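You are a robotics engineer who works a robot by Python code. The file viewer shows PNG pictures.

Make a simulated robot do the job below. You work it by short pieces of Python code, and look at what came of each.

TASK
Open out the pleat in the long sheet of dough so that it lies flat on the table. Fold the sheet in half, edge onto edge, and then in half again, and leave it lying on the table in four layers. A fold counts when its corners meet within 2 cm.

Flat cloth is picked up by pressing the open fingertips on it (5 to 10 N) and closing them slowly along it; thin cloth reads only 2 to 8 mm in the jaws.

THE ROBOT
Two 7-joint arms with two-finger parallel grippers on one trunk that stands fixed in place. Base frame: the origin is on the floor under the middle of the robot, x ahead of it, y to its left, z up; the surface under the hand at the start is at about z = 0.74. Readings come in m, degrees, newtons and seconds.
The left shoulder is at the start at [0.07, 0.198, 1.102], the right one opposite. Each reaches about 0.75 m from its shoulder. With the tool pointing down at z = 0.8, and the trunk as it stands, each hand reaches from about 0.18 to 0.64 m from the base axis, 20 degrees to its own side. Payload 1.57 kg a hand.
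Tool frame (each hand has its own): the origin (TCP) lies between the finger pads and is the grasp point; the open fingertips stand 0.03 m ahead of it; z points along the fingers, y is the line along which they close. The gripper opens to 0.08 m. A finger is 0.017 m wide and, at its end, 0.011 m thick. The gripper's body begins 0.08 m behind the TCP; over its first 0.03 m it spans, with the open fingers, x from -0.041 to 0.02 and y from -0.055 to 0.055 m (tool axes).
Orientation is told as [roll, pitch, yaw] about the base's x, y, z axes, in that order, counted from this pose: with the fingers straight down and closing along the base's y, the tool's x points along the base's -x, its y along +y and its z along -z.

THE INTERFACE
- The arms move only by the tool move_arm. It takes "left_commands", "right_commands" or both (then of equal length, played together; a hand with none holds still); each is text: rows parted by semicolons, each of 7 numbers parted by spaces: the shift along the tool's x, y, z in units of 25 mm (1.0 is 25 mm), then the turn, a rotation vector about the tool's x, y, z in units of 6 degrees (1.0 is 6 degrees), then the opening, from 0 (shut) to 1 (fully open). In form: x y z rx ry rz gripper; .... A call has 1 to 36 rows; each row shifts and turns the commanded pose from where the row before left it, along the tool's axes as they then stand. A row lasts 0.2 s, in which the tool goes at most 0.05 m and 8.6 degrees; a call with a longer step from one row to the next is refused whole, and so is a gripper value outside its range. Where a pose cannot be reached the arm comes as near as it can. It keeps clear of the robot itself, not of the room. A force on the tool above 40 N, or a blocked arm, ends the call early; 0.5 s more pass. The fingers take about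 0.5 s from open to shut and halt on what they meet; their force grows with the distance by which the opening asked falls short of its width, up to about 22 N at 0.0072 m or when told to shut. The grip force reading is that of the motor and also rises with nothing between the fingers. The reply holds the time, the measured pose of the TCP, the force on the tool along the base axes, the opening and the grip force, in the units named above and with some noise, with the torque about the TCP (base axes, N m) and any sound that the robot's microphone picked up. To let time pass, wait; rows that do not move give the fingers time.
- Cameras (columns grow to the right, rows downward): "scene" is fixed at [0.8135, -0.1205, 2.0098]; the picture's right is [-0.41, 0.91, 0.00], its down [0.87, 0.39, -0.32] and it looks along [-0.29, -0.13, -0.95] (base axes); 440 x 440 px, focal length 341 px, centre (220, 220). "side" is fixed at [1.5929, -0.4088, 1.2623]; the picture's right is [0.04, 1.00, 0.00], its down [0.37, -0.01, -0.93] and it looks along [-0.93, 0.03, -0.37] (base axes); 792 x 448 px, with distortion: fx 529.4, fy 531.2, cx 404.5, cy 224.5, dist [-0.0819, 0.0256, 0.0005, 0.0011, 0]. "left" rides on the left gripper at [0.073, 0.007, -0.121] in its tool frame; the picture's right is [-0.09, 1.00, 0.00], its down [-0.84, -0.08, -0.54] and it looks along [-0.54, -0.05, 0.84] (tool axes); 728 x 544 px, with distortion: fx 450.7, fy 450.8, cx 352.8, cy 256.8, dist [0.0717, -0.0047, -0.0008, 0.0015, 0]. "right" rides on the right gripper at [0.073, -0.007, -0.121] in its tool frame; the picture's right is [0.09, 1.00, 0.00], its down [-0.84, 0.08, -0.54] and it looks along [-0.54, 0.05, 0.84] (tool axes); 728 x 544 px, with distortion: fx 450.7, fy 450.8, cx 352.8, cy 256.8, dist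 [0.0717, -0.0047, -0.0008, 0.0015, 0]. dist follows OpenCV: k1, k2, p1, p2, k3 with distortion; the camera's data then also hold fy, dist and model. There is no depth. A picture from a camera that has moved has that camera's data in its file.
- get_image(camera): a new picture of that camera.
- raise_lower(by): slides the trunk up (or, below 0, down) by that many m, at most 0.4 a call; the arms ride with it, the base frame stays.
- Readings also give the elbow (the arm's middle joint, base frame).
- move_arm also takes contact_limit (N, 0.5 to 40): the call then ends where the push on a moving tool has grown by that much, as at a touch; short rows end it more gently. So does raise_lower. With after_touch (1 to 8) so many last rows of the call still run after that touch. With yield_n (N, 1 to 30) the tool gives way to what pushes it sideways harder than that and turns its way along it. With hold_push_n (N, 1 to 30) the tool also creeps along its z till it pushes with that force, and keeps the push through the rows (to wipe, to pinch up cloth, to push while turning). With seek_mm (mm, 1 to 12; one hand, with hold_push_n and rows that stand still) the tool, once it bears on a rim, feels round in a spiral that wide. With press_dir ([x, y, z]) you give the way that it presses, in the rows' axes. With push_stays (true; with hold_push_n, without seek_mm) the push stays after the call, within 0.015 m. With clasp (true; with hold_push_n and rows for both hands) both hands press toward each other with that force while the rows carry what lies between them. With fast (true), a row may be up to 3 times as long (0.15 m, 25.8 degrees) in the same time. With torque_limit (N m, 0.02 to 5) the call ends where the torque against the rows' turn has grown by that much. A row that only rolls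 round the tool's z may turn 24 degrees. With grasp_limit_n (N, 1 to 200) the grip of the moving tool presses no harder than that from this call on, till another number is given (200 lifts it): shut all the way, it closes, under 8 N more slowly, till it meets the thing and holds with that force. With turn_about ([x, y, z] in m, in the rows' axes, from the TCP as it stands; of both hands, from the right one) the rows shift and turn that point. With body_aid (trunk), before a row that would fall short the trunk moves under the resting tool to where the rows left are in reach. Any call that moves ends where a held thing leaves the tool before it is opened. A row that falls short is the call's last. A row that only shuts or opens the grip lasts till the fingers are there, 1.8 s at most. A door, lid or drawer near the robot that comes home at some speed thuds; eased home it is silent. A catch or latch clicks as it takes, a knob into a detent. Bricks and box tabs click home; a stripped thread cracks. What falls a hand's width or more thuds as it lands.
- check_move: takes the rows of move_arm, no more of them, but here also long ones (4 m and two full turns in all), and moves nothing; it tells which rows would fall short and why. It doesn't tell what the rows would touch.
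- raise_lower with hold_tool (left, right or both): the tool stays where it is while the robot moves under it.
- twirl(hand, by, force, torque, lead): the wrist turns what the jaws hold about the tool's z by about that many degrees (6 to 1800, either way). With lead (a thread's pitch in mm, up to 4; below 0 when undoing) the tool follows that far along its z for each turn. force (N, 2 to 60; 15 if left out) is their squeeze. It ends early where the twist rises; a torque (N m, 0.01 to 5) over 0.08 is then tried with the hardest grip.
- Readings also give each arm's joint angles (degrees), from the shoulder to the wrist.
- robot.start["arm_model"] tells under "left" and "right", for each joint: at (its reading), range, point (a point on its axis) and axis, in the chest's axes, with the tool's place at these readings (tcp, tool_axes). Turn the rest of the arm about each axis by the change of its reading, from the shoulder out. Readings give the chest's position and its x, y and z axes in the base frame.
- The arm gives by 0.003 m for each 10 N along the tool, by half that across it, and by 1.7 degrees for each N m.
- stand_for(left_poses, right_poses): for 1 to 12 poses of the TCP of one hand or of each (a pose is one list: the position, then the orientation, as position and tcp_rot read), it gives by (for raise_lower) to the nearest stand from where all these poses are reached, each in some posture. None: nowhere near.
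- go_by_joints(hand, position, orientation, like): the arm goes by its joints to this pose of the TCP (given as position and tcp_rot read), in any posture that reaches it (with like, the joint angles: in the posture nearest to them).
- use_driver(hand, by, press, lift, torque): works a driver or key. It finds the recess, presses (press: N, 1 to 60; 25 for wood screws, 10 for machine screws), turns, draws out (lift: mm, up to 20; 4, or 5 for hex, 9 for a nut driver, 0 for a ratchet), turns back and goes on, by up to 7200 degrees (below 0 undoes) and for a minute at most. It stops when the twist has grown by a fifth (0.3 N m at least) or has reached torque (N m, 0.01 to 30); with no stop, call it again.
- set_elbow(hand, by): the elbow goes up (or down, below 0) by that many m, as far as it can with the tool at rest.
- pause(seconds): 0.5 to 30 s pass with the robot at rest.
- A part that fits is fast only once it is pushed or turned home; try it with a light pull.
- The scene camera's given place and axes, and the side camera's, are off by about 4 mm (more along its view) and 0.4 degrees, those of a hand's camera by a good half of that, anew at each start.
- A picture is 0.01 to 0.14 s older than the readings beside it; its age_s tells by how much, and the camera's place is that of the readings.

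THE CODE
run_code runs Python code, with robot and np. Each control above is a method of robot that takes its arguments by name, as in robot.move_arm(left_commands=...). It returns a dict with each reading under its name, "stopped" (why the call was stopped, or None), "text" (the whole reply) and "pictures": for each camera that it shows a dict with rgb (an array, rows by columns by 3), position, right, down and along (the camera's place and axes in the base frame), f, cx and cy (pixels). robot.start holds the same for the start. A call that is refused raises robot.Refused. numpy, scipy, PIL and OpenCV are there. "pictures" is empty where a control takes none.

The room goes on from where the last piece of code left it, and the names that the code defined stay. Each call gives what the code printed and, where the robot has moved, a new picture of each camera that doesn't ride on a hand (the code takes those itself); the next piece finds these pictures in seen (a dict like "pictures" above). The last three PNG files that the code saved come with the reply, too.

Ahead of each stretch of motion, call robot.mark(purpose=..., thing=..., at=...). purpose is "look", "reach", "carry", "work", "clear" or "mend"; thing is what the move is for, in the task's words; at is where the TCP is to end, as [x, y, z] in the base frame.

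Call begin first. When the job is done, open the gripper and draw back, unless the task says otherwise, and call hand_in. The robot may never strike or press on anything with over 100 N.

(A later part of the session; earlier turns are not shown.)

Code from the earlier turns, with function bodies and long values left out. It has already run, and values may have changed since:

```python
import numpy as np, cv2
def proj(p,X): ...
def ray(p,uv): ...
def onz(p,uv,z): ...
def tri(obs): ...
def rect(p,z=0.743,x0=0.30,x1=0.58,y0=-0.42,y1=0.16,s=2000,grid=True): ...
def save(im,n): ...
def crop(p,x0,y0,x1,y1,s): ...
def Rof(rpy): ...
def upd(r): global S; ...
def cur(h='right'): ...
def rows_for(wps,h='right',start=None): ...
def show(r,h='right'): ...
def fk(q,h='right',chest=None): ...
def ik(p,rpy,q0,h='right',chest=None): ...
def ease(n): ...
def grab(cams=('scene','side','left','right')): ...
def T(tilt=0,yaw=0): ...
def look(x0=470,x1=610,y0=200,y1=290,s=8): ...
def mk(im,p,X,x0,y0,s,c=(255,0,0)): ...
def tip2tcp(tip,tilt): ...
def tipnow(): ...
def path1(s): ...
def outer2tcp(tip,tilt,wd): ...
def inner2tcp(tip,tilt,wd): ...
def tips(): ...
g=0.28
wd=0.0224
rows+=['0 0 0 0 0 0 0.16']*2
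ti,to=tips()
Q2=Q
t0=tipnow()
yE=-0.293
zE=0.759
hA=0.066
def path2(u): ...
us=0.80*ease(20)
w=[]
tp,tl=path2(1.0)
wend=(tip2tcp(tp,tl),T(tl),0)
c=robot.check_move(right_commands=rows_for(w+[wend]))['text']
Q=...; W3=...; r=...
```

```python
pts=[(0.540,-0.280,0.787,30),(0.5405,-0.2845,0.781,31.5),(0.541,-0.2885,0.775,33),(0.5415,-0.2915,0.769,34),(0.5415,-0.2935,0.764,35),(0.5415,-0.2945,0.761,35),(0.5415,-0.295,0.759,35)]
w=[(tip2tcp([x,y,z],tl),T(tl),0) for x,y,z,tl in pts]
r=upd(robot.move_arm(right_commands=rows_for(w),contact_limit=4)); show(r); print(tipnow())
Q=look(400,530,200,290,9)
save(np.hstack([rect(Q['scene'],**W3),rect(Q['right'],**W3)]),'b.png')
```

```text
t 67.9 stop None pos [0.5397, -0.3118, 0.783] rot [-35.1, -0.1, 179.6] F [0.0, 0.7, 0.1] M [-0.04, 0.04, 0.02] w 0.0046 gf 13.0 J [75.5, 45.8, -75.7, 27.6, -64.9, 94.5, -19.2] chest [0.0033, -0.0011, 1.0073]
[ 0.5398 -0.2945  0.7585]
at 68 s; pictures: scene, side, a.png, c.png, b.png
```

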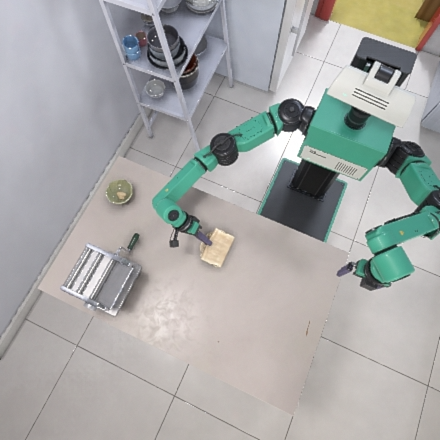

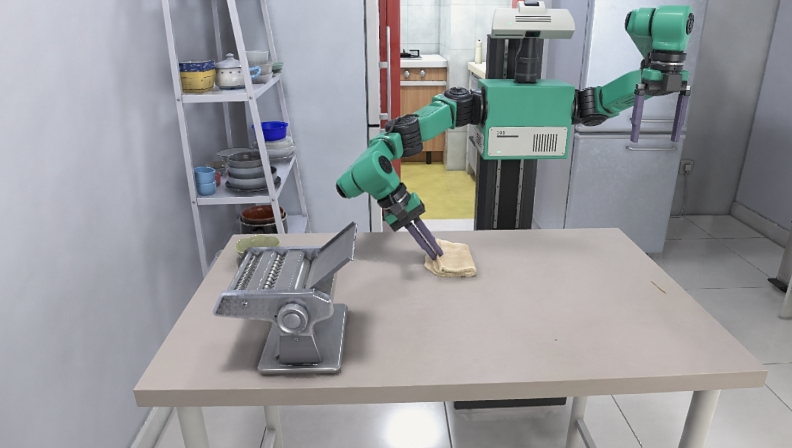

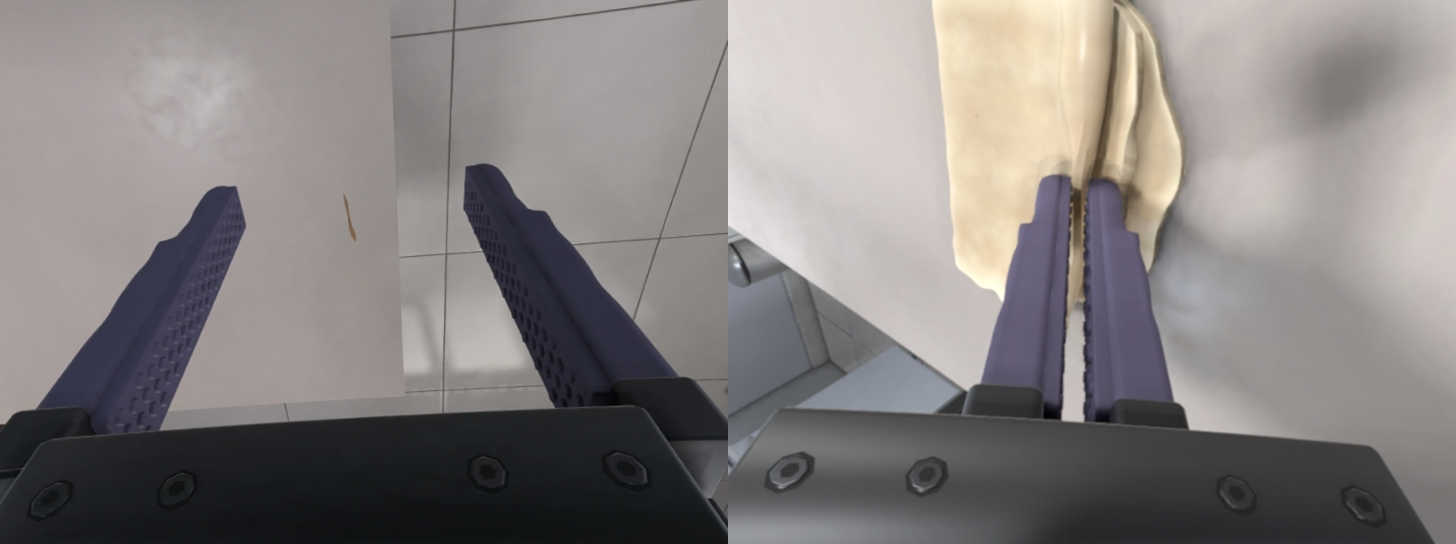

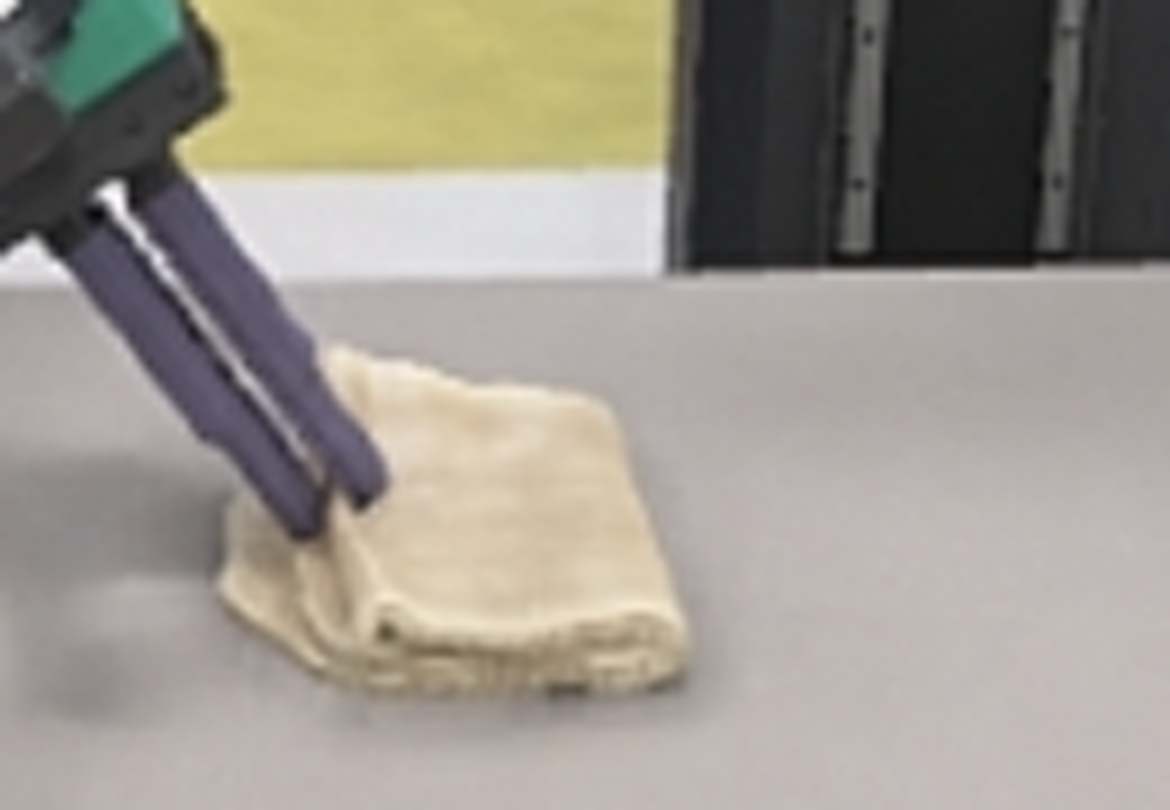

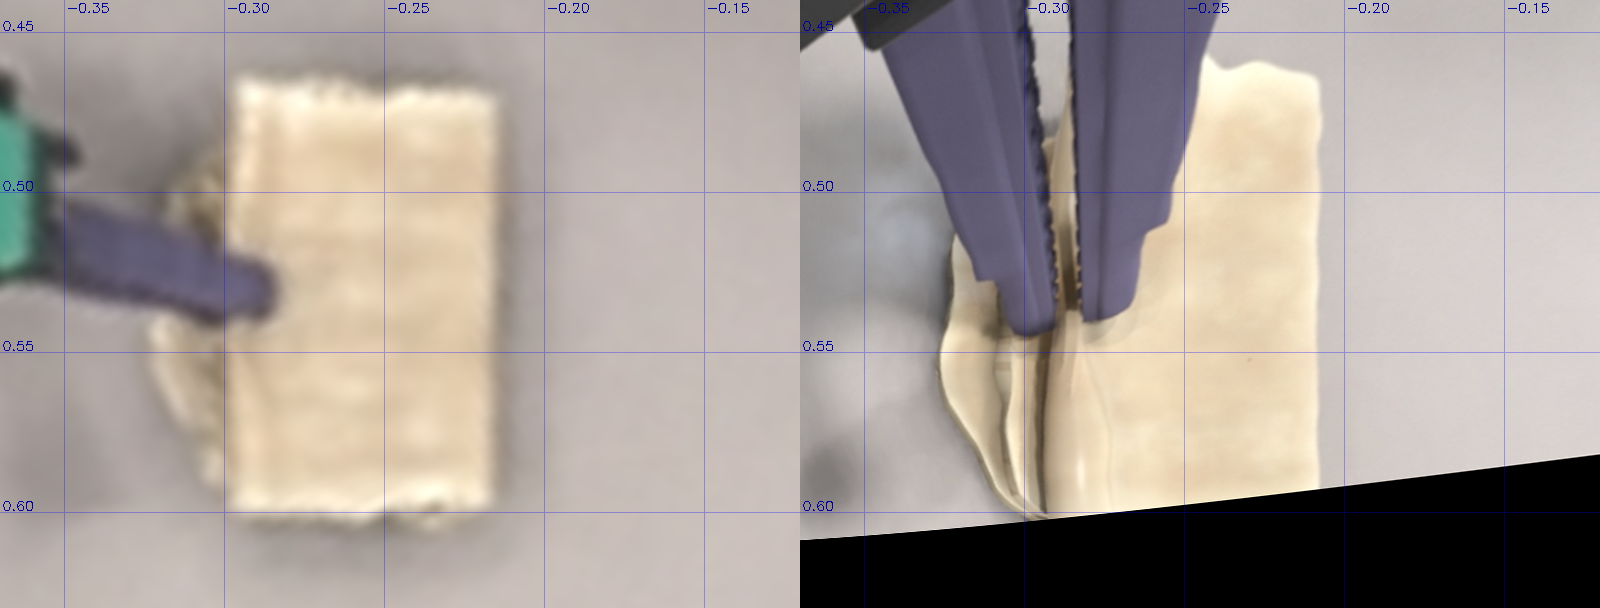

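```python
Q3=Q
robot.mark(purpose='mend',thing='second fold of the sheet of dough',at=[0.5425,-0.3205,0.785])
pts=[(0.540,-0.292,0.766,34),(0.540,-0.286,0.779,32),(0.540,-0.276,0.793,29),(0.5405,-0.263,0.806,25),(0.5405,-0.249,0.817,21),(0.541,-0.237,0.825,18),(0.541,-0.229,0.830,16),(0.541,-0.227,0.833,15),(0.541,-0.230,0.834,15),
     (0.541,-0.237,0.832,16.5),(0.5415,-0.245,0.829,18),(0.5415,-0.253,0.825,20),(0.542,-0.261,0.820,22),(0.542,-0.269,0.814,24),(0.5425,-0.276,0.808,26),(0.5425,-0.282,0.802,27.5),(0.5425,-0.286,0.797,29)]
n=len(pts)
w=[]
for i,(x,y,z,tl) in enumerate(pts):
    yw=2*min(1,(i+1)/10); R=Rof(T(tl,yw)); w.append((np.array([x,y,z])-0.03*R[:,2],T(tl,yw),0))
r=upd(robot.move_arm(right_commands=rows_for(w))); show(r); print(tipnow())
Q=look(400,530,200,290,9)
save(np.vstack([np.hstack([rect(Q['scene'],**W3),rect(Q['right'],**W3)]),np.hstack([rect(Q3['side'],**W3),rect(Q['side'],**W3)])]),'b.png')
```

```text
t 71.8 stop None pos [0.5435, -0.3014, 0.8232] rot [-29.0, 0.0, -177.7] F [-0.8, 0.5, -1.4] M [-0.05, 0.0, 0.01] w 0.0046 gf 12.6 J [82.3, 46.4, -76.9, 34.2, -71.1, 96.8, -13.5] chest [0.0035, -0.0012, 1.0072]
[ 0.5429 -0.2869  0.797 ]
at 72 s; pictures: scene, side, a.png, c.png, b.png
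```

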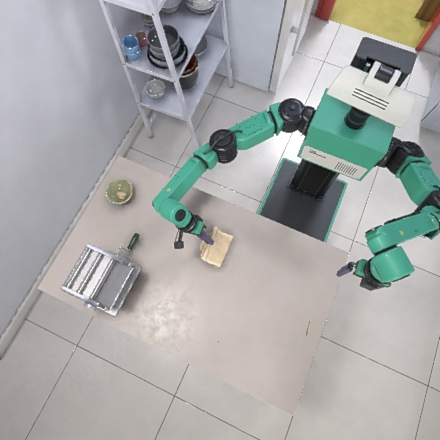

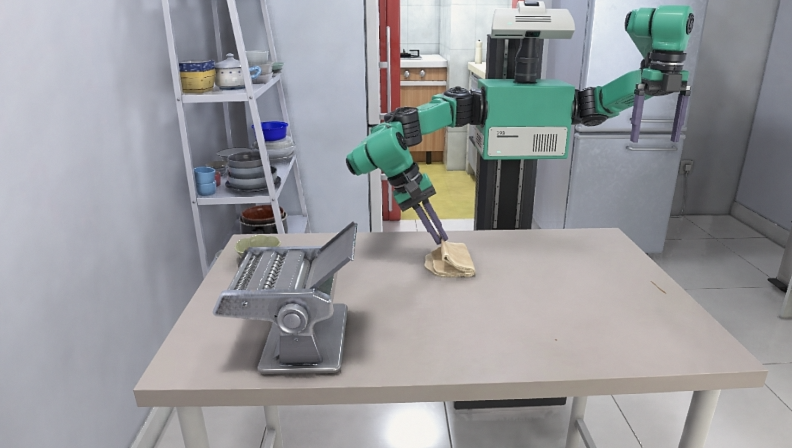

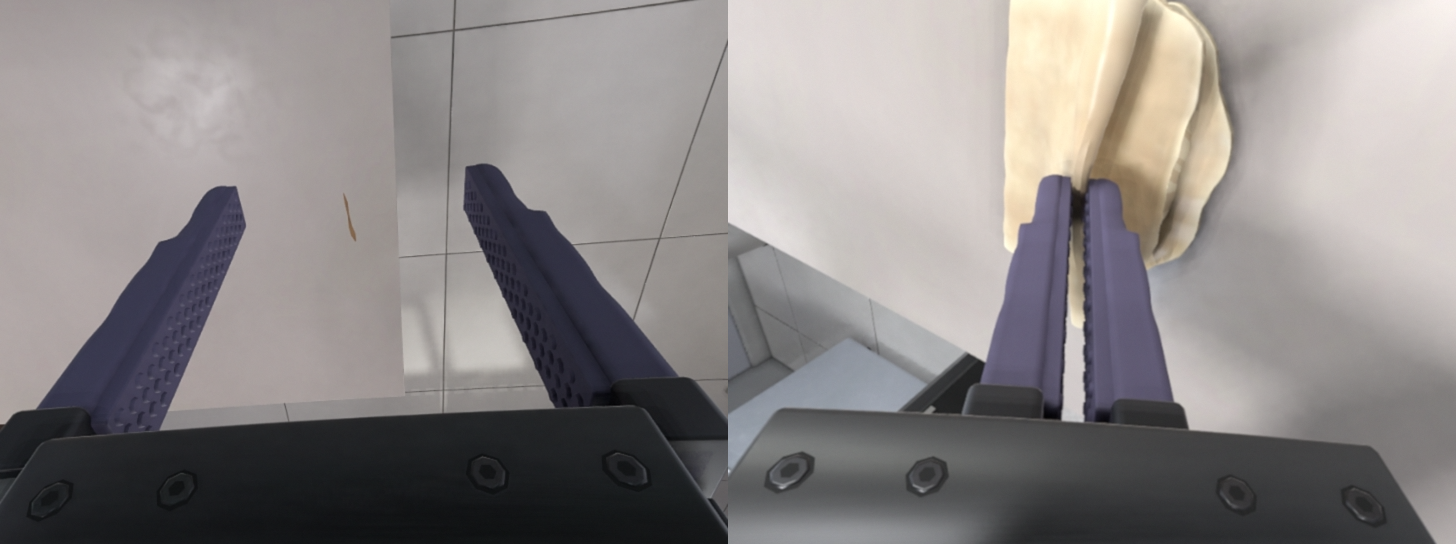

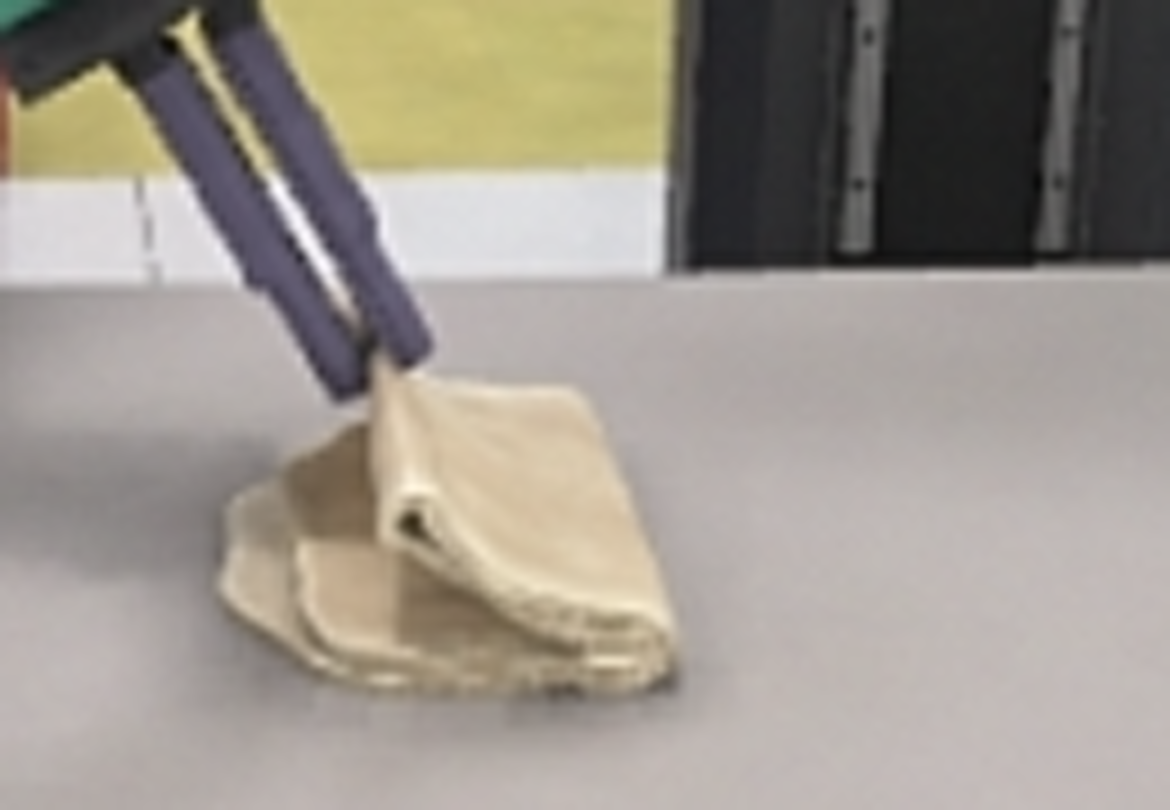

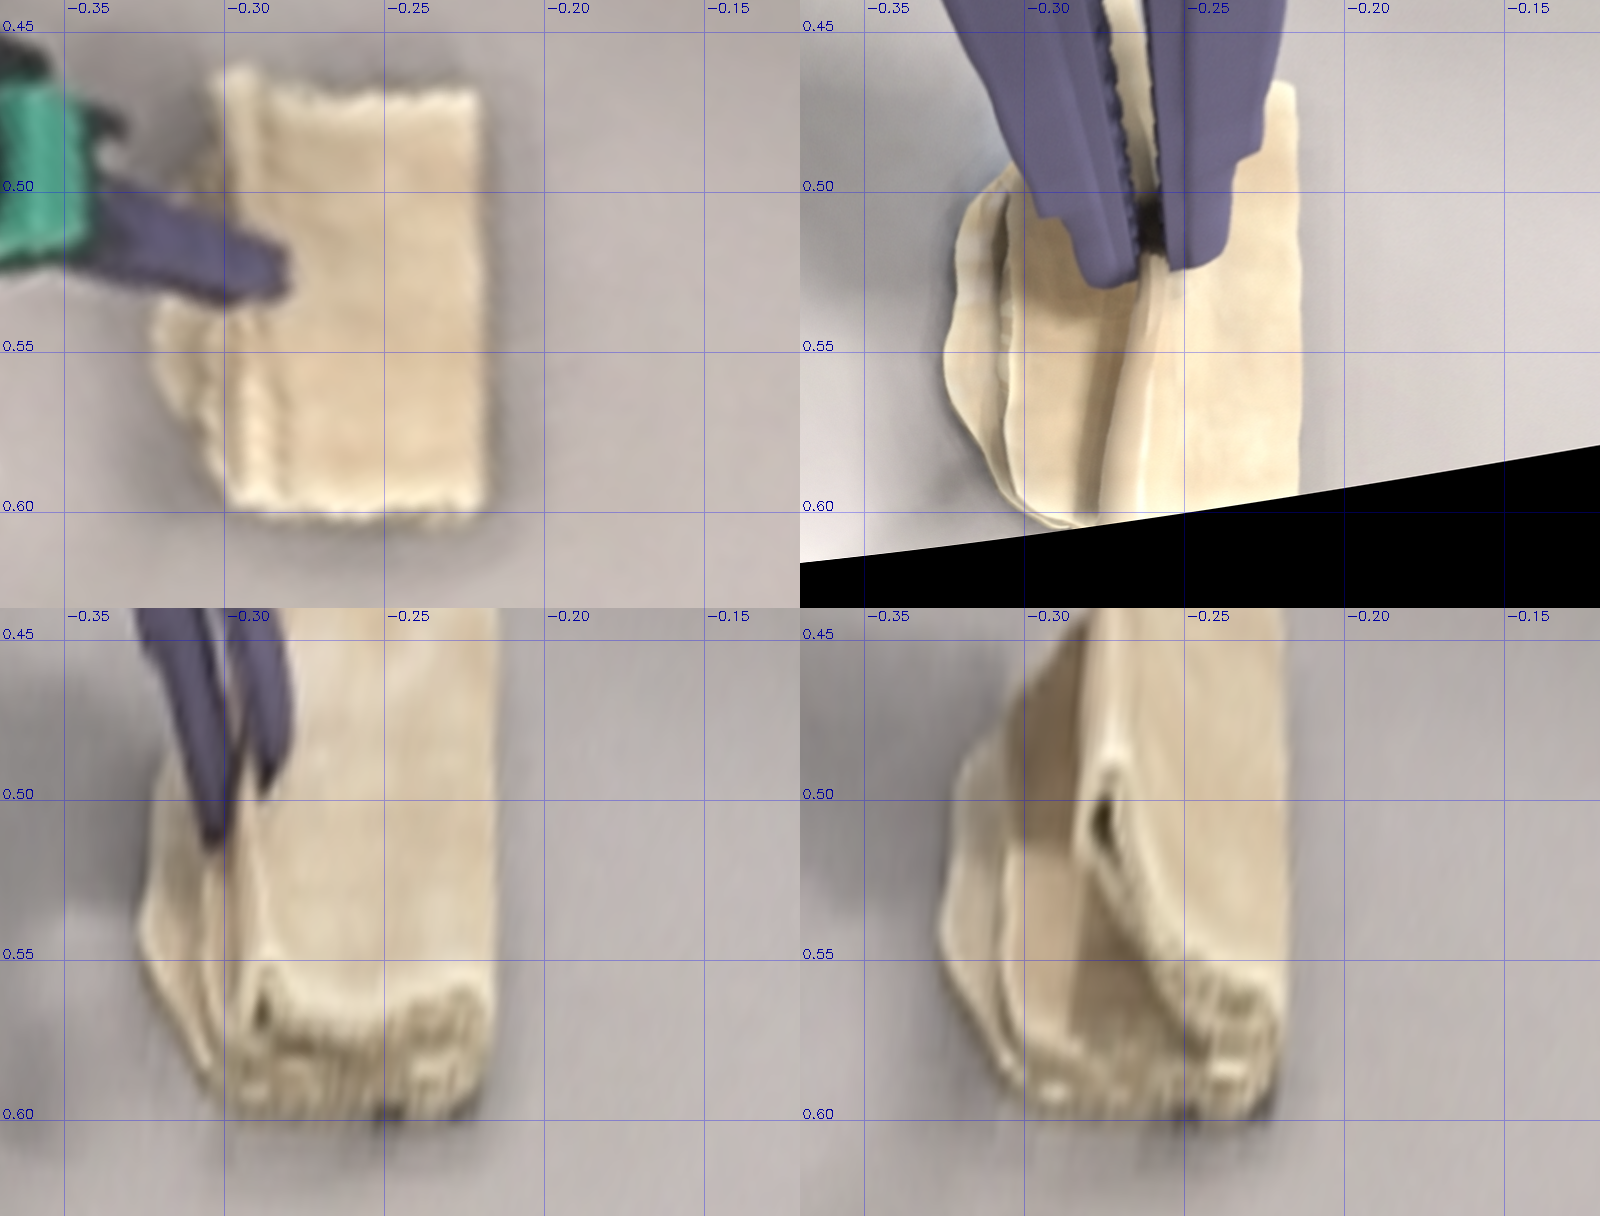

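```python
robot.mark(purpose='work',thing='second fold of the sheet of dough',at=[0.5425,-0.3205,0.783])
def tw(x,y,z,tl,g,yw=2):
    R=Rof(T(tl,yw)); return (np.array([x,y,z])-0.03*R[:,2],T(tl,yw),g)
pts=[(0.543,-0.291,0.791,30),(0.543,-0.295,0.785,31.5),(0.543,-0.2985,0.778,32.5),(0.543,-0.301,0.772,33.5),(0.543,-0.303,0.766,34),(0.543,-0.304,0.762,34),(0.543,-0.3045,0.7585,34)]
r=upd(robot.move_arm(right_commands=rows_for([tw(*p,0) for p in pts]),contact_limit=4)); show(r); print(tipnow())
Q=look(400,530,200,290,9)
save(np.hstack([rect(Q['scene'],**W3),rect(Q['right'],**W3)]),'b.png')
```

```text
t 74.6 stop None pos [0.5427, -0.3214, 0.7849] rot [-34.0, -0.3, -178.0] F [-0.1, 1.1, -0.6] M [-0.04, 0.02, 0.01] w 0.0046 gf 12.8 J [78.5, 38.9, -76.8, 13.9, -67.9, 98.8, -27.1] chest [0.0034, -0.0011, 1.0072]
[ 0.542  -0.3046  0.76  ]
at 75 s; pictures: scene, side, a.png, c.png, b.png
```

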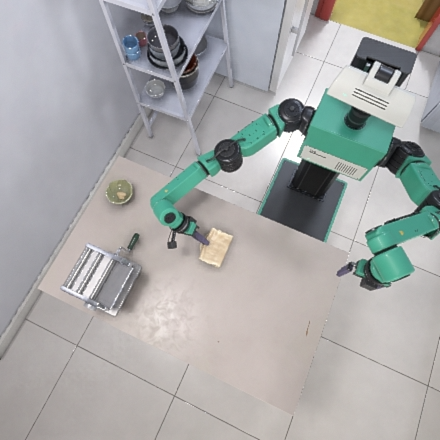

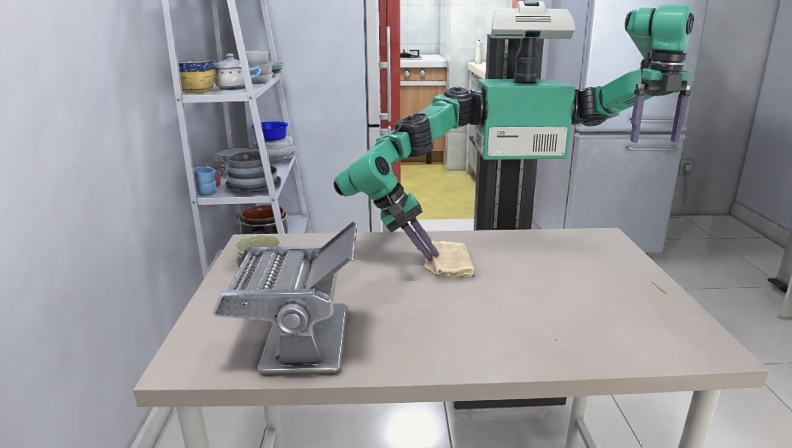

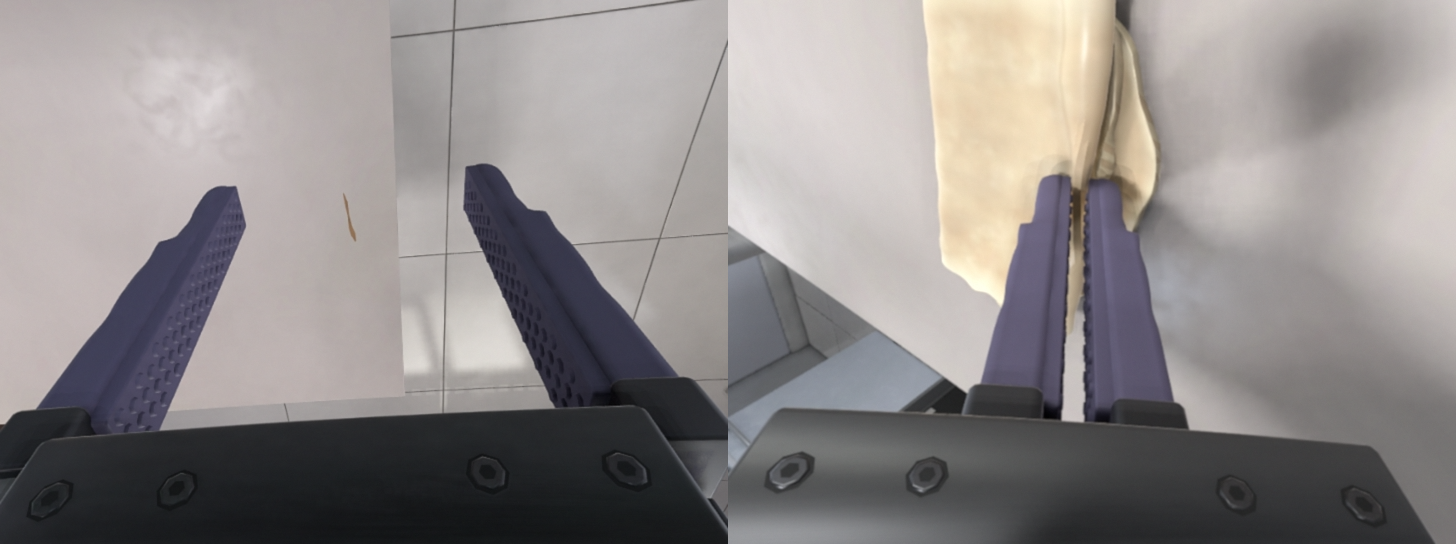

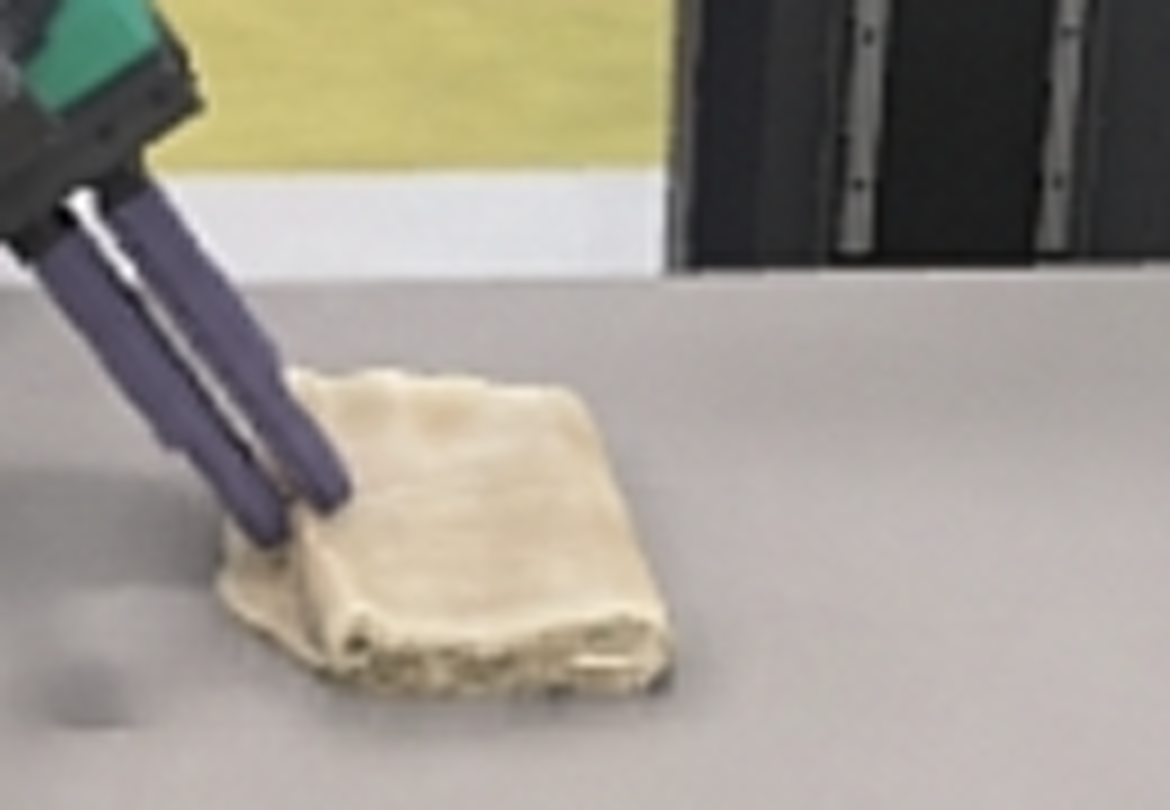

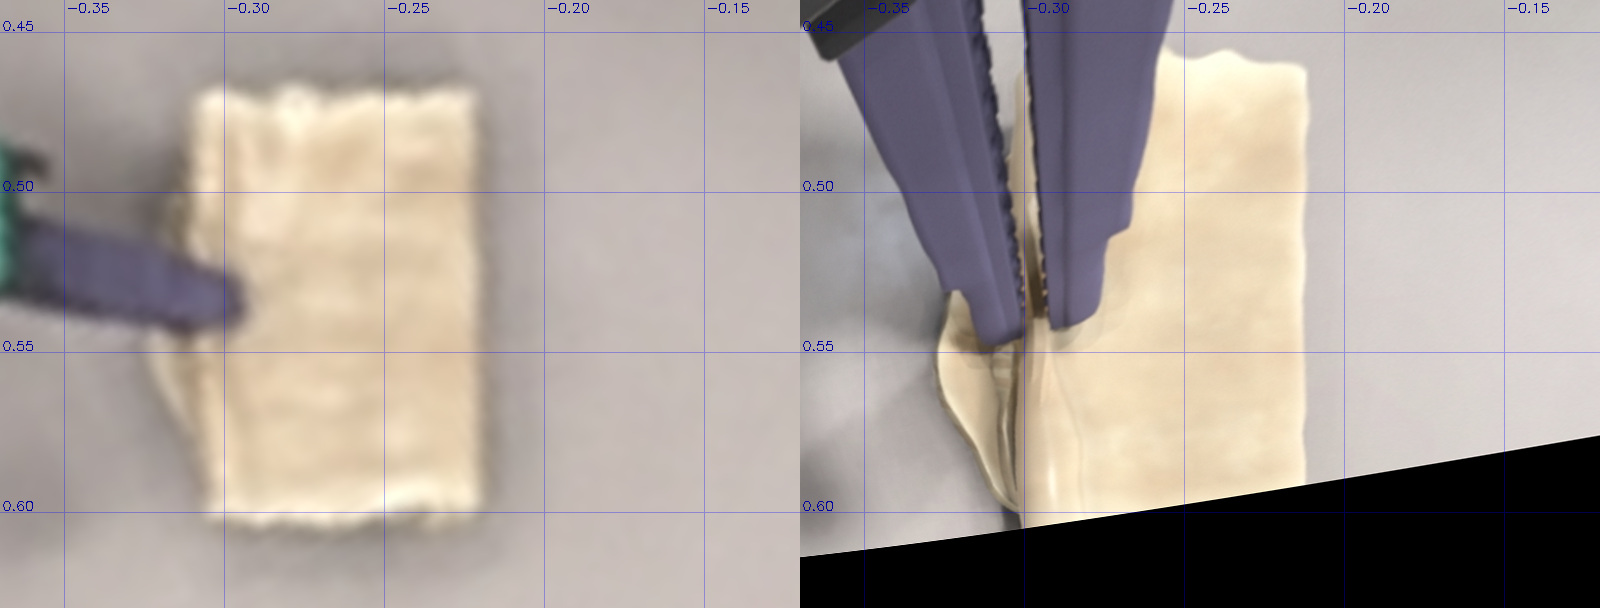

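```python
robot.mark(purpose='clear',thing='folded sheet of dough',at=[0.545,-0.312,0.835])
def ow(x,y,z,tl,g,yw=2):
    R=Rof(T(tl,yw)); return (np.array([x,y,z])-0.03*R[:,2]+R[:,1]*g*0.04,T(tl,yw),g)
pts=[(0.542,-0.3015,0.762,32,0.12),(0.542,-0.3005,0.7635,29,0.18),(0.542,-0.300,0.766,25,0.24),(0.542,-0.300,0.772,20,0.30),(0.543,-0.299,0.781,14,0.36),(0.544,-0.297,0.791,8,0.42),(0.545,-0.294,0.800,3,0.48),(0.545,-0.292,0.805,0,0.52)]
r=upd(robot.move_arm(right_commands=rows_for([ow(*p) for p in pts]))); show(r); print(tipnow())
Q=look(400,530,200,290,9)
save(np.hstack([rect(Q['scene'],**W3),rect(Q['right'],**W3)]),'b.png')
```

```text
t 77.3 stop None pos [0.5449, -0.3117, 0.8316] rot [-0.1, 0.4, -178.2] F [0.2, -0.2, -0.1] M [-0.01, 0.0, -0.02] w 0.0415 gf 0.0 J [92.7, 47.1, -86.2, 51.5, -92.1, 95.0, 2.5] chest [0.0034, -0.0011, 1.0072]
[ 0.5451 -0.3116  0.8016]
at 77 s; pictures: scene, side, a.png, c.png, b.png
```

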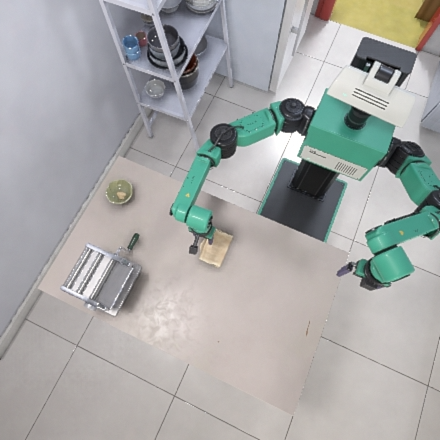

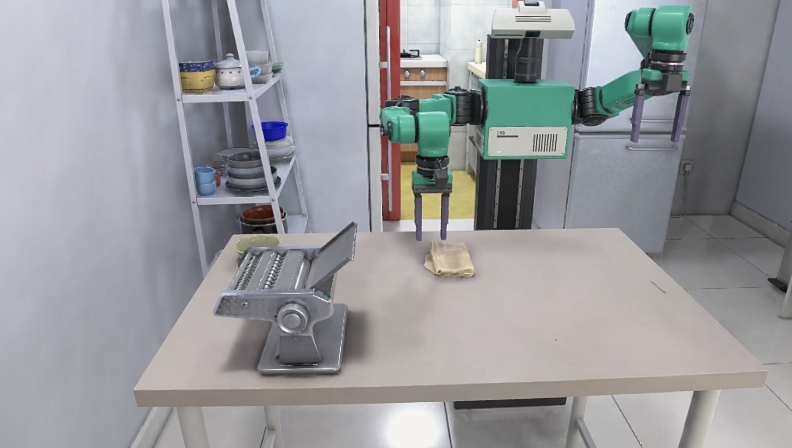

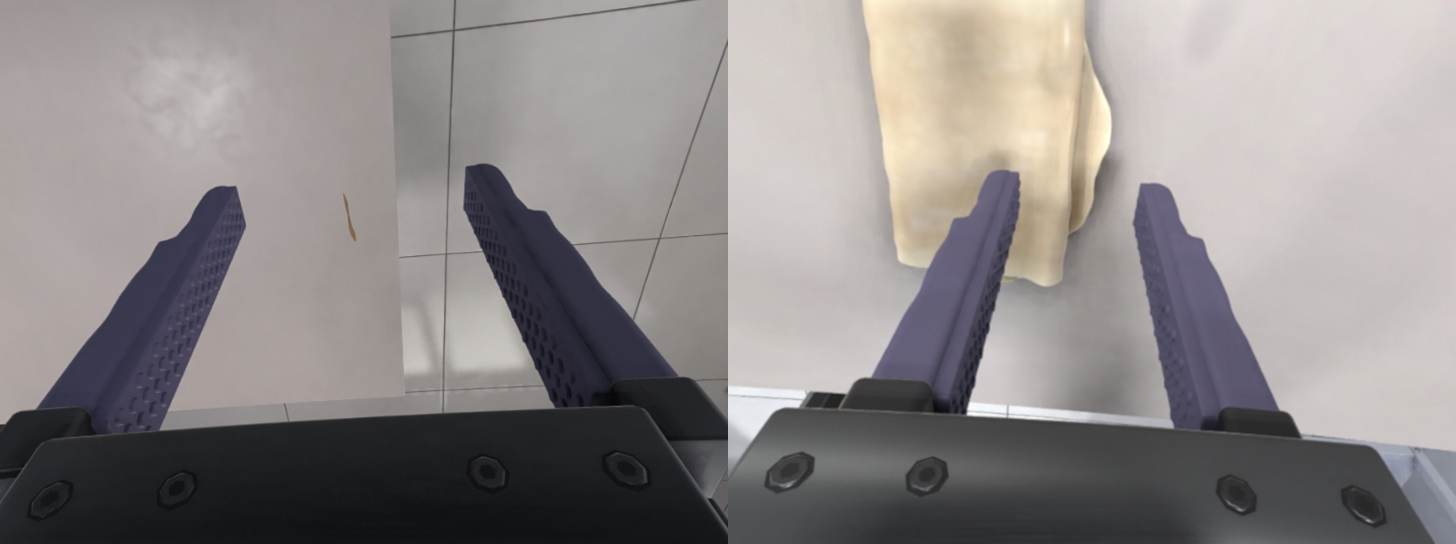

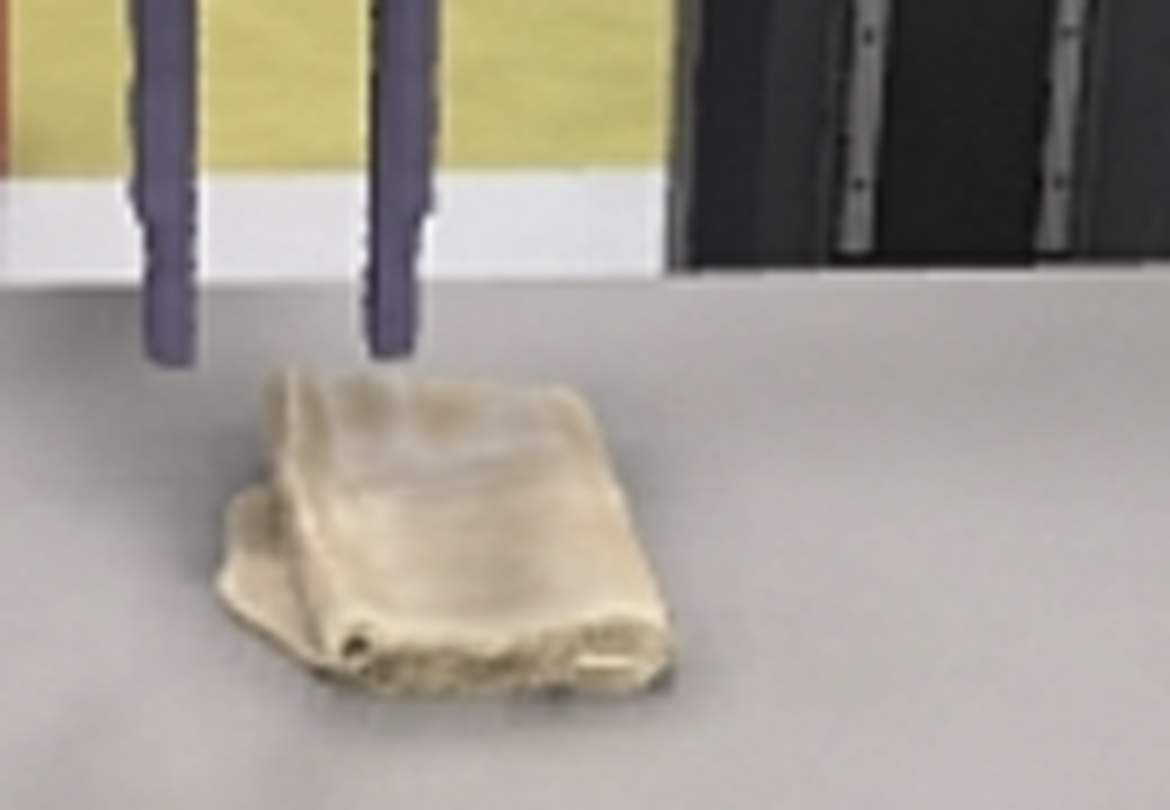

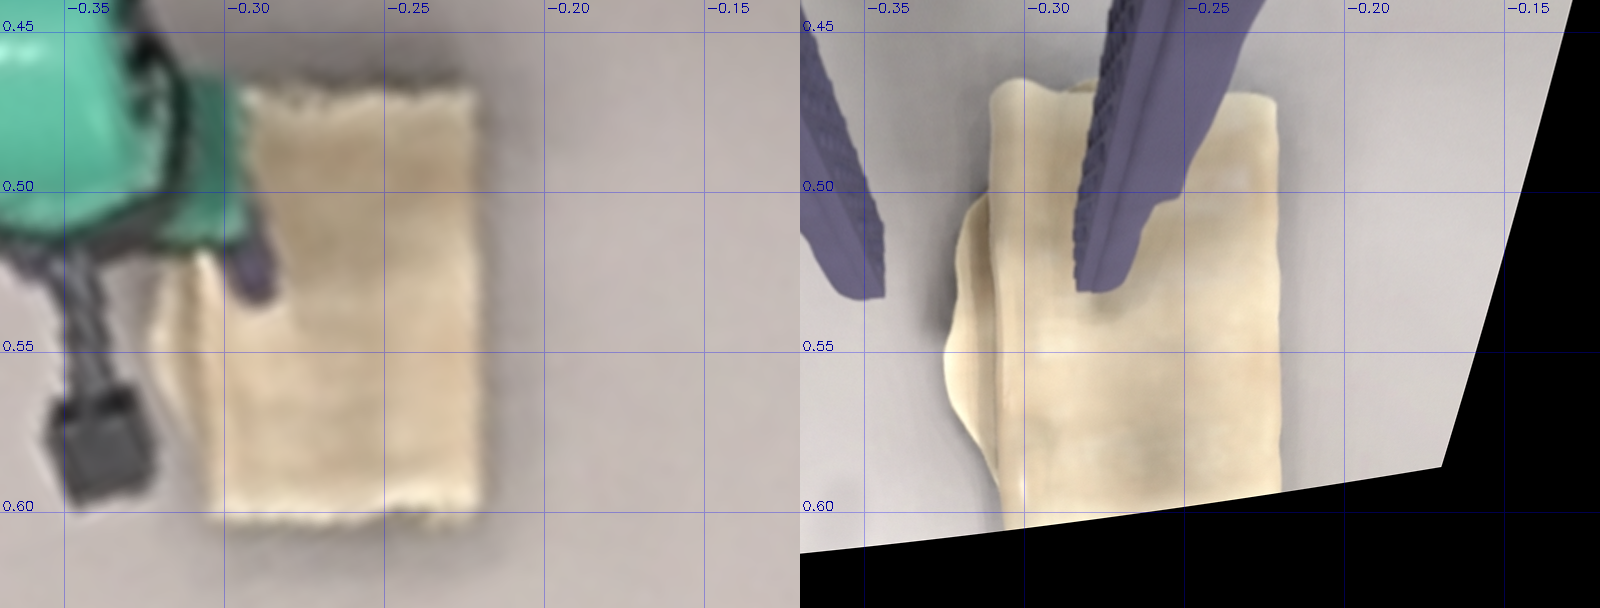

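```python
ps=Q['side']
# calibrate the side camera's pitch offset with the flat sheet's known edges (near edge x 0.477 at y -0.13, top z 0.7447)
def zside(uv,x,p=ps):
    d=ray(p,uv); return p['position']+d*(x-p['position'][0])/d[0]
print('flat near edge',zside((415+560/6-.5,200+294/6-.5),0.477), 'flat far edge bottom',zside((415+560/6-.5,200+453/6-.5),0.602))
for n,uv,x in [('near corner top',(285,368),0.478),('near mid top',(420,372),0.476),('near crease top',(560,387),0.474),('far corner top',(365,615),0.606),('far mid top',(480,635),0.604),('far crease top',(635,612),0.602),('far bottom',(450,692),0.602),('pinch top',(300,490),0.542)]:
    print(n,zside((400+uv[0]/9-.5,200+uv[1]/9-.5),x))
ims=[robot.get_image(camera='side')['pictures']['side']['rgb'].astype(float) for _ in range(4)]
av=dict(ps); av['rgb']=np.mean(ims,0).astype(np.uint8)
save(crop(av,418,232,482,284,18),'c.png')
save(crop(Q['right'],120,0,420,320,3),'a.png')
```

```text
flat near edge [ 0.477  -0.1256  0.7531] flat far edge bottom [ 0.602  -0.1528  0.7487]
near corner top [ 0.478  -0.306   0.7771]
near mid top [ 0.476  -0.271   0.7746]
near crease top [ 0.474  -0.2344  0.7689]
far corner top [ 0.606  -0.298   0.7704]
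far mid top [ 0.604  -0.2708  0.7637]
far crease top [ 0.602  -0.2344  0.768 ]
far bottom [ 0.602  -0.2771  0.748 ]
pinch top [ 0.542  -0.3076  0.7726]
at 77 s; pictures: c.png, a.png
```

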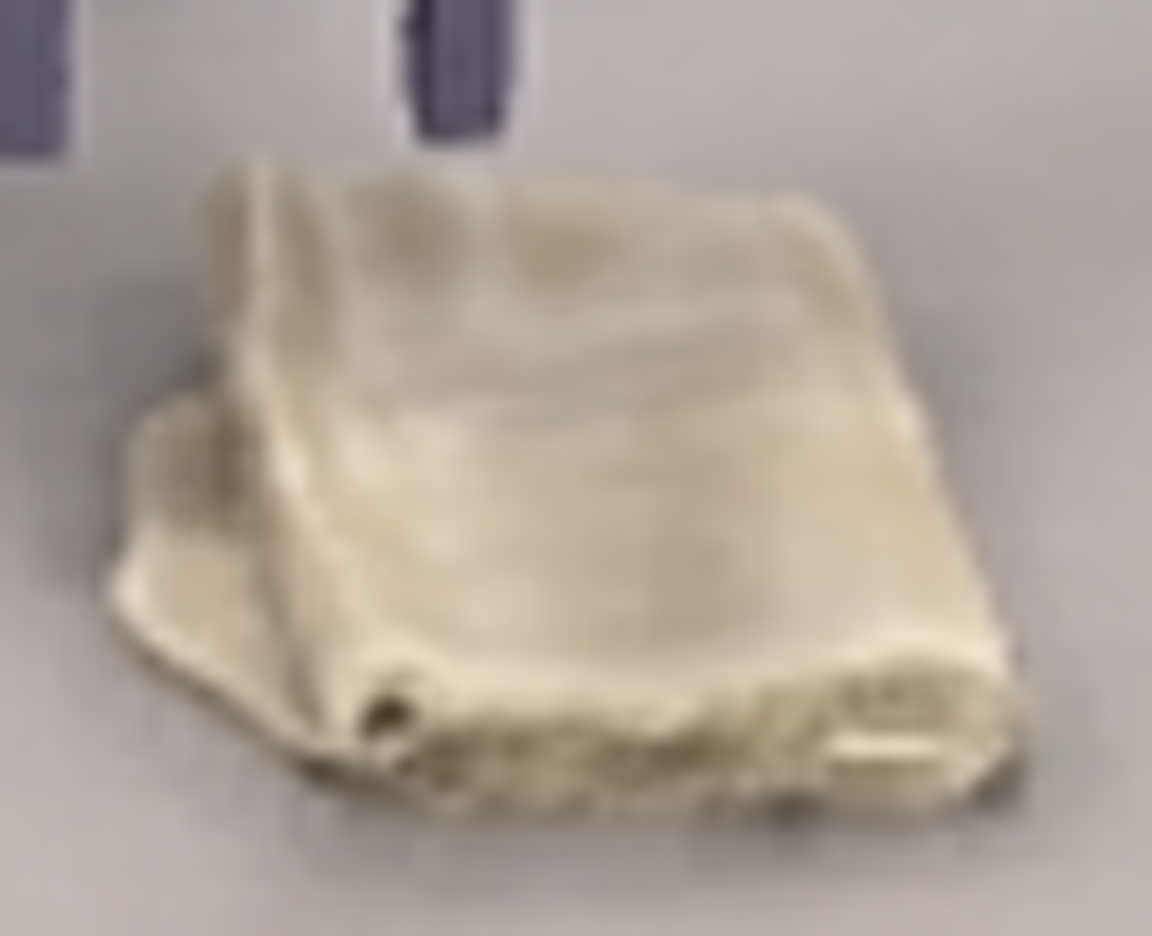

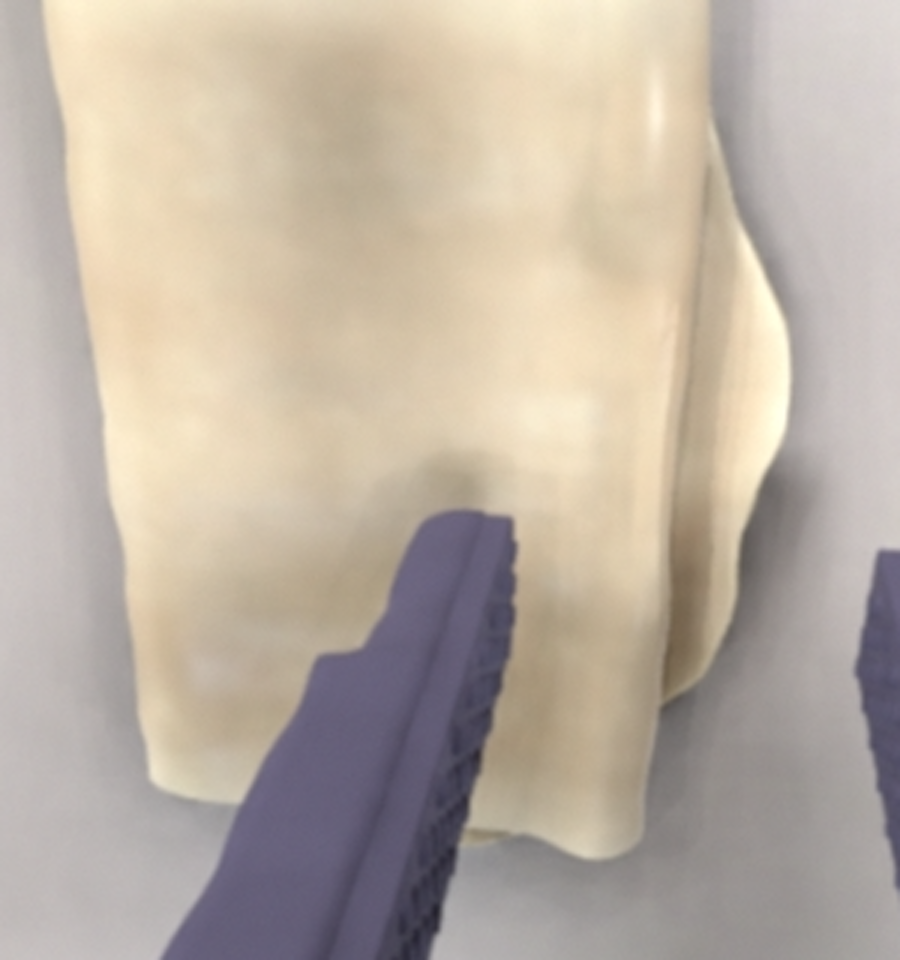

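```python
robot.mark(purpose='work',thing='raised near corner of the folded sheet of dough',at=[0.493,-0.288,0.786])
p0,_=cur(); p1=np.array([0.493,-0.288,0.803]); w=[]
for i,s in enumerate(ease(7)):
    q=p0+(p1-p0)*np.array([s,s,s**1.8]); w.append((q,T(0,2),max(0.15,0.52-0.075*(i+1))))
r=upd(robot.move_arm(right_commands=rows_for(w))); show(r)
w=[([0.493,-0.288,z],T(0,2),0.15) for z in [0.799,0.796,0.793,0.791,0.789,0.7875,0.786,0.7845,0.783,0.782]]
r=upd(robot.move_arm(right_commands=rows_for(w),contact_limit=5)); show(r); print(tipnow())
Q=look(400,530,200,290,9)
```

```text
t 79.0 stop None pos [0.4947, -0.2874, 0.8054] rot [0.2, -0.1, -177.8] F [0.1, 0.0, -0.9] M [0.02, 0.0, -0.04] w 0.0116 gf 0.1 J [88.9, 57.7, -86.4, 74.1, -91.6, 92.6, 14.2] chest [0.0032, -0.0011, 1.0072]
t 81.5 stop stopped in row 10 (right hand): the force on the tool changed by as much as was asked; the commanded pose now lies on the row's line, as far along as the tool got pos [0.4923, -0.2885, 0.7873] rot [-0.1, 0.1, -178.4] F [-0.5, -1.2, 3.3] M [0.03, 0.0, 0.01] w 0.0116 gf 0.1 J [87.9, 58.5, -88.9, 75.0, -90.9, 88.8, 14.7] chest [0.0031, -0.0012, 1.0076]
[ 0.4924 -0.2884  0.7573]
at 82 s; pictures: scene, side, a.png, c.png
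```

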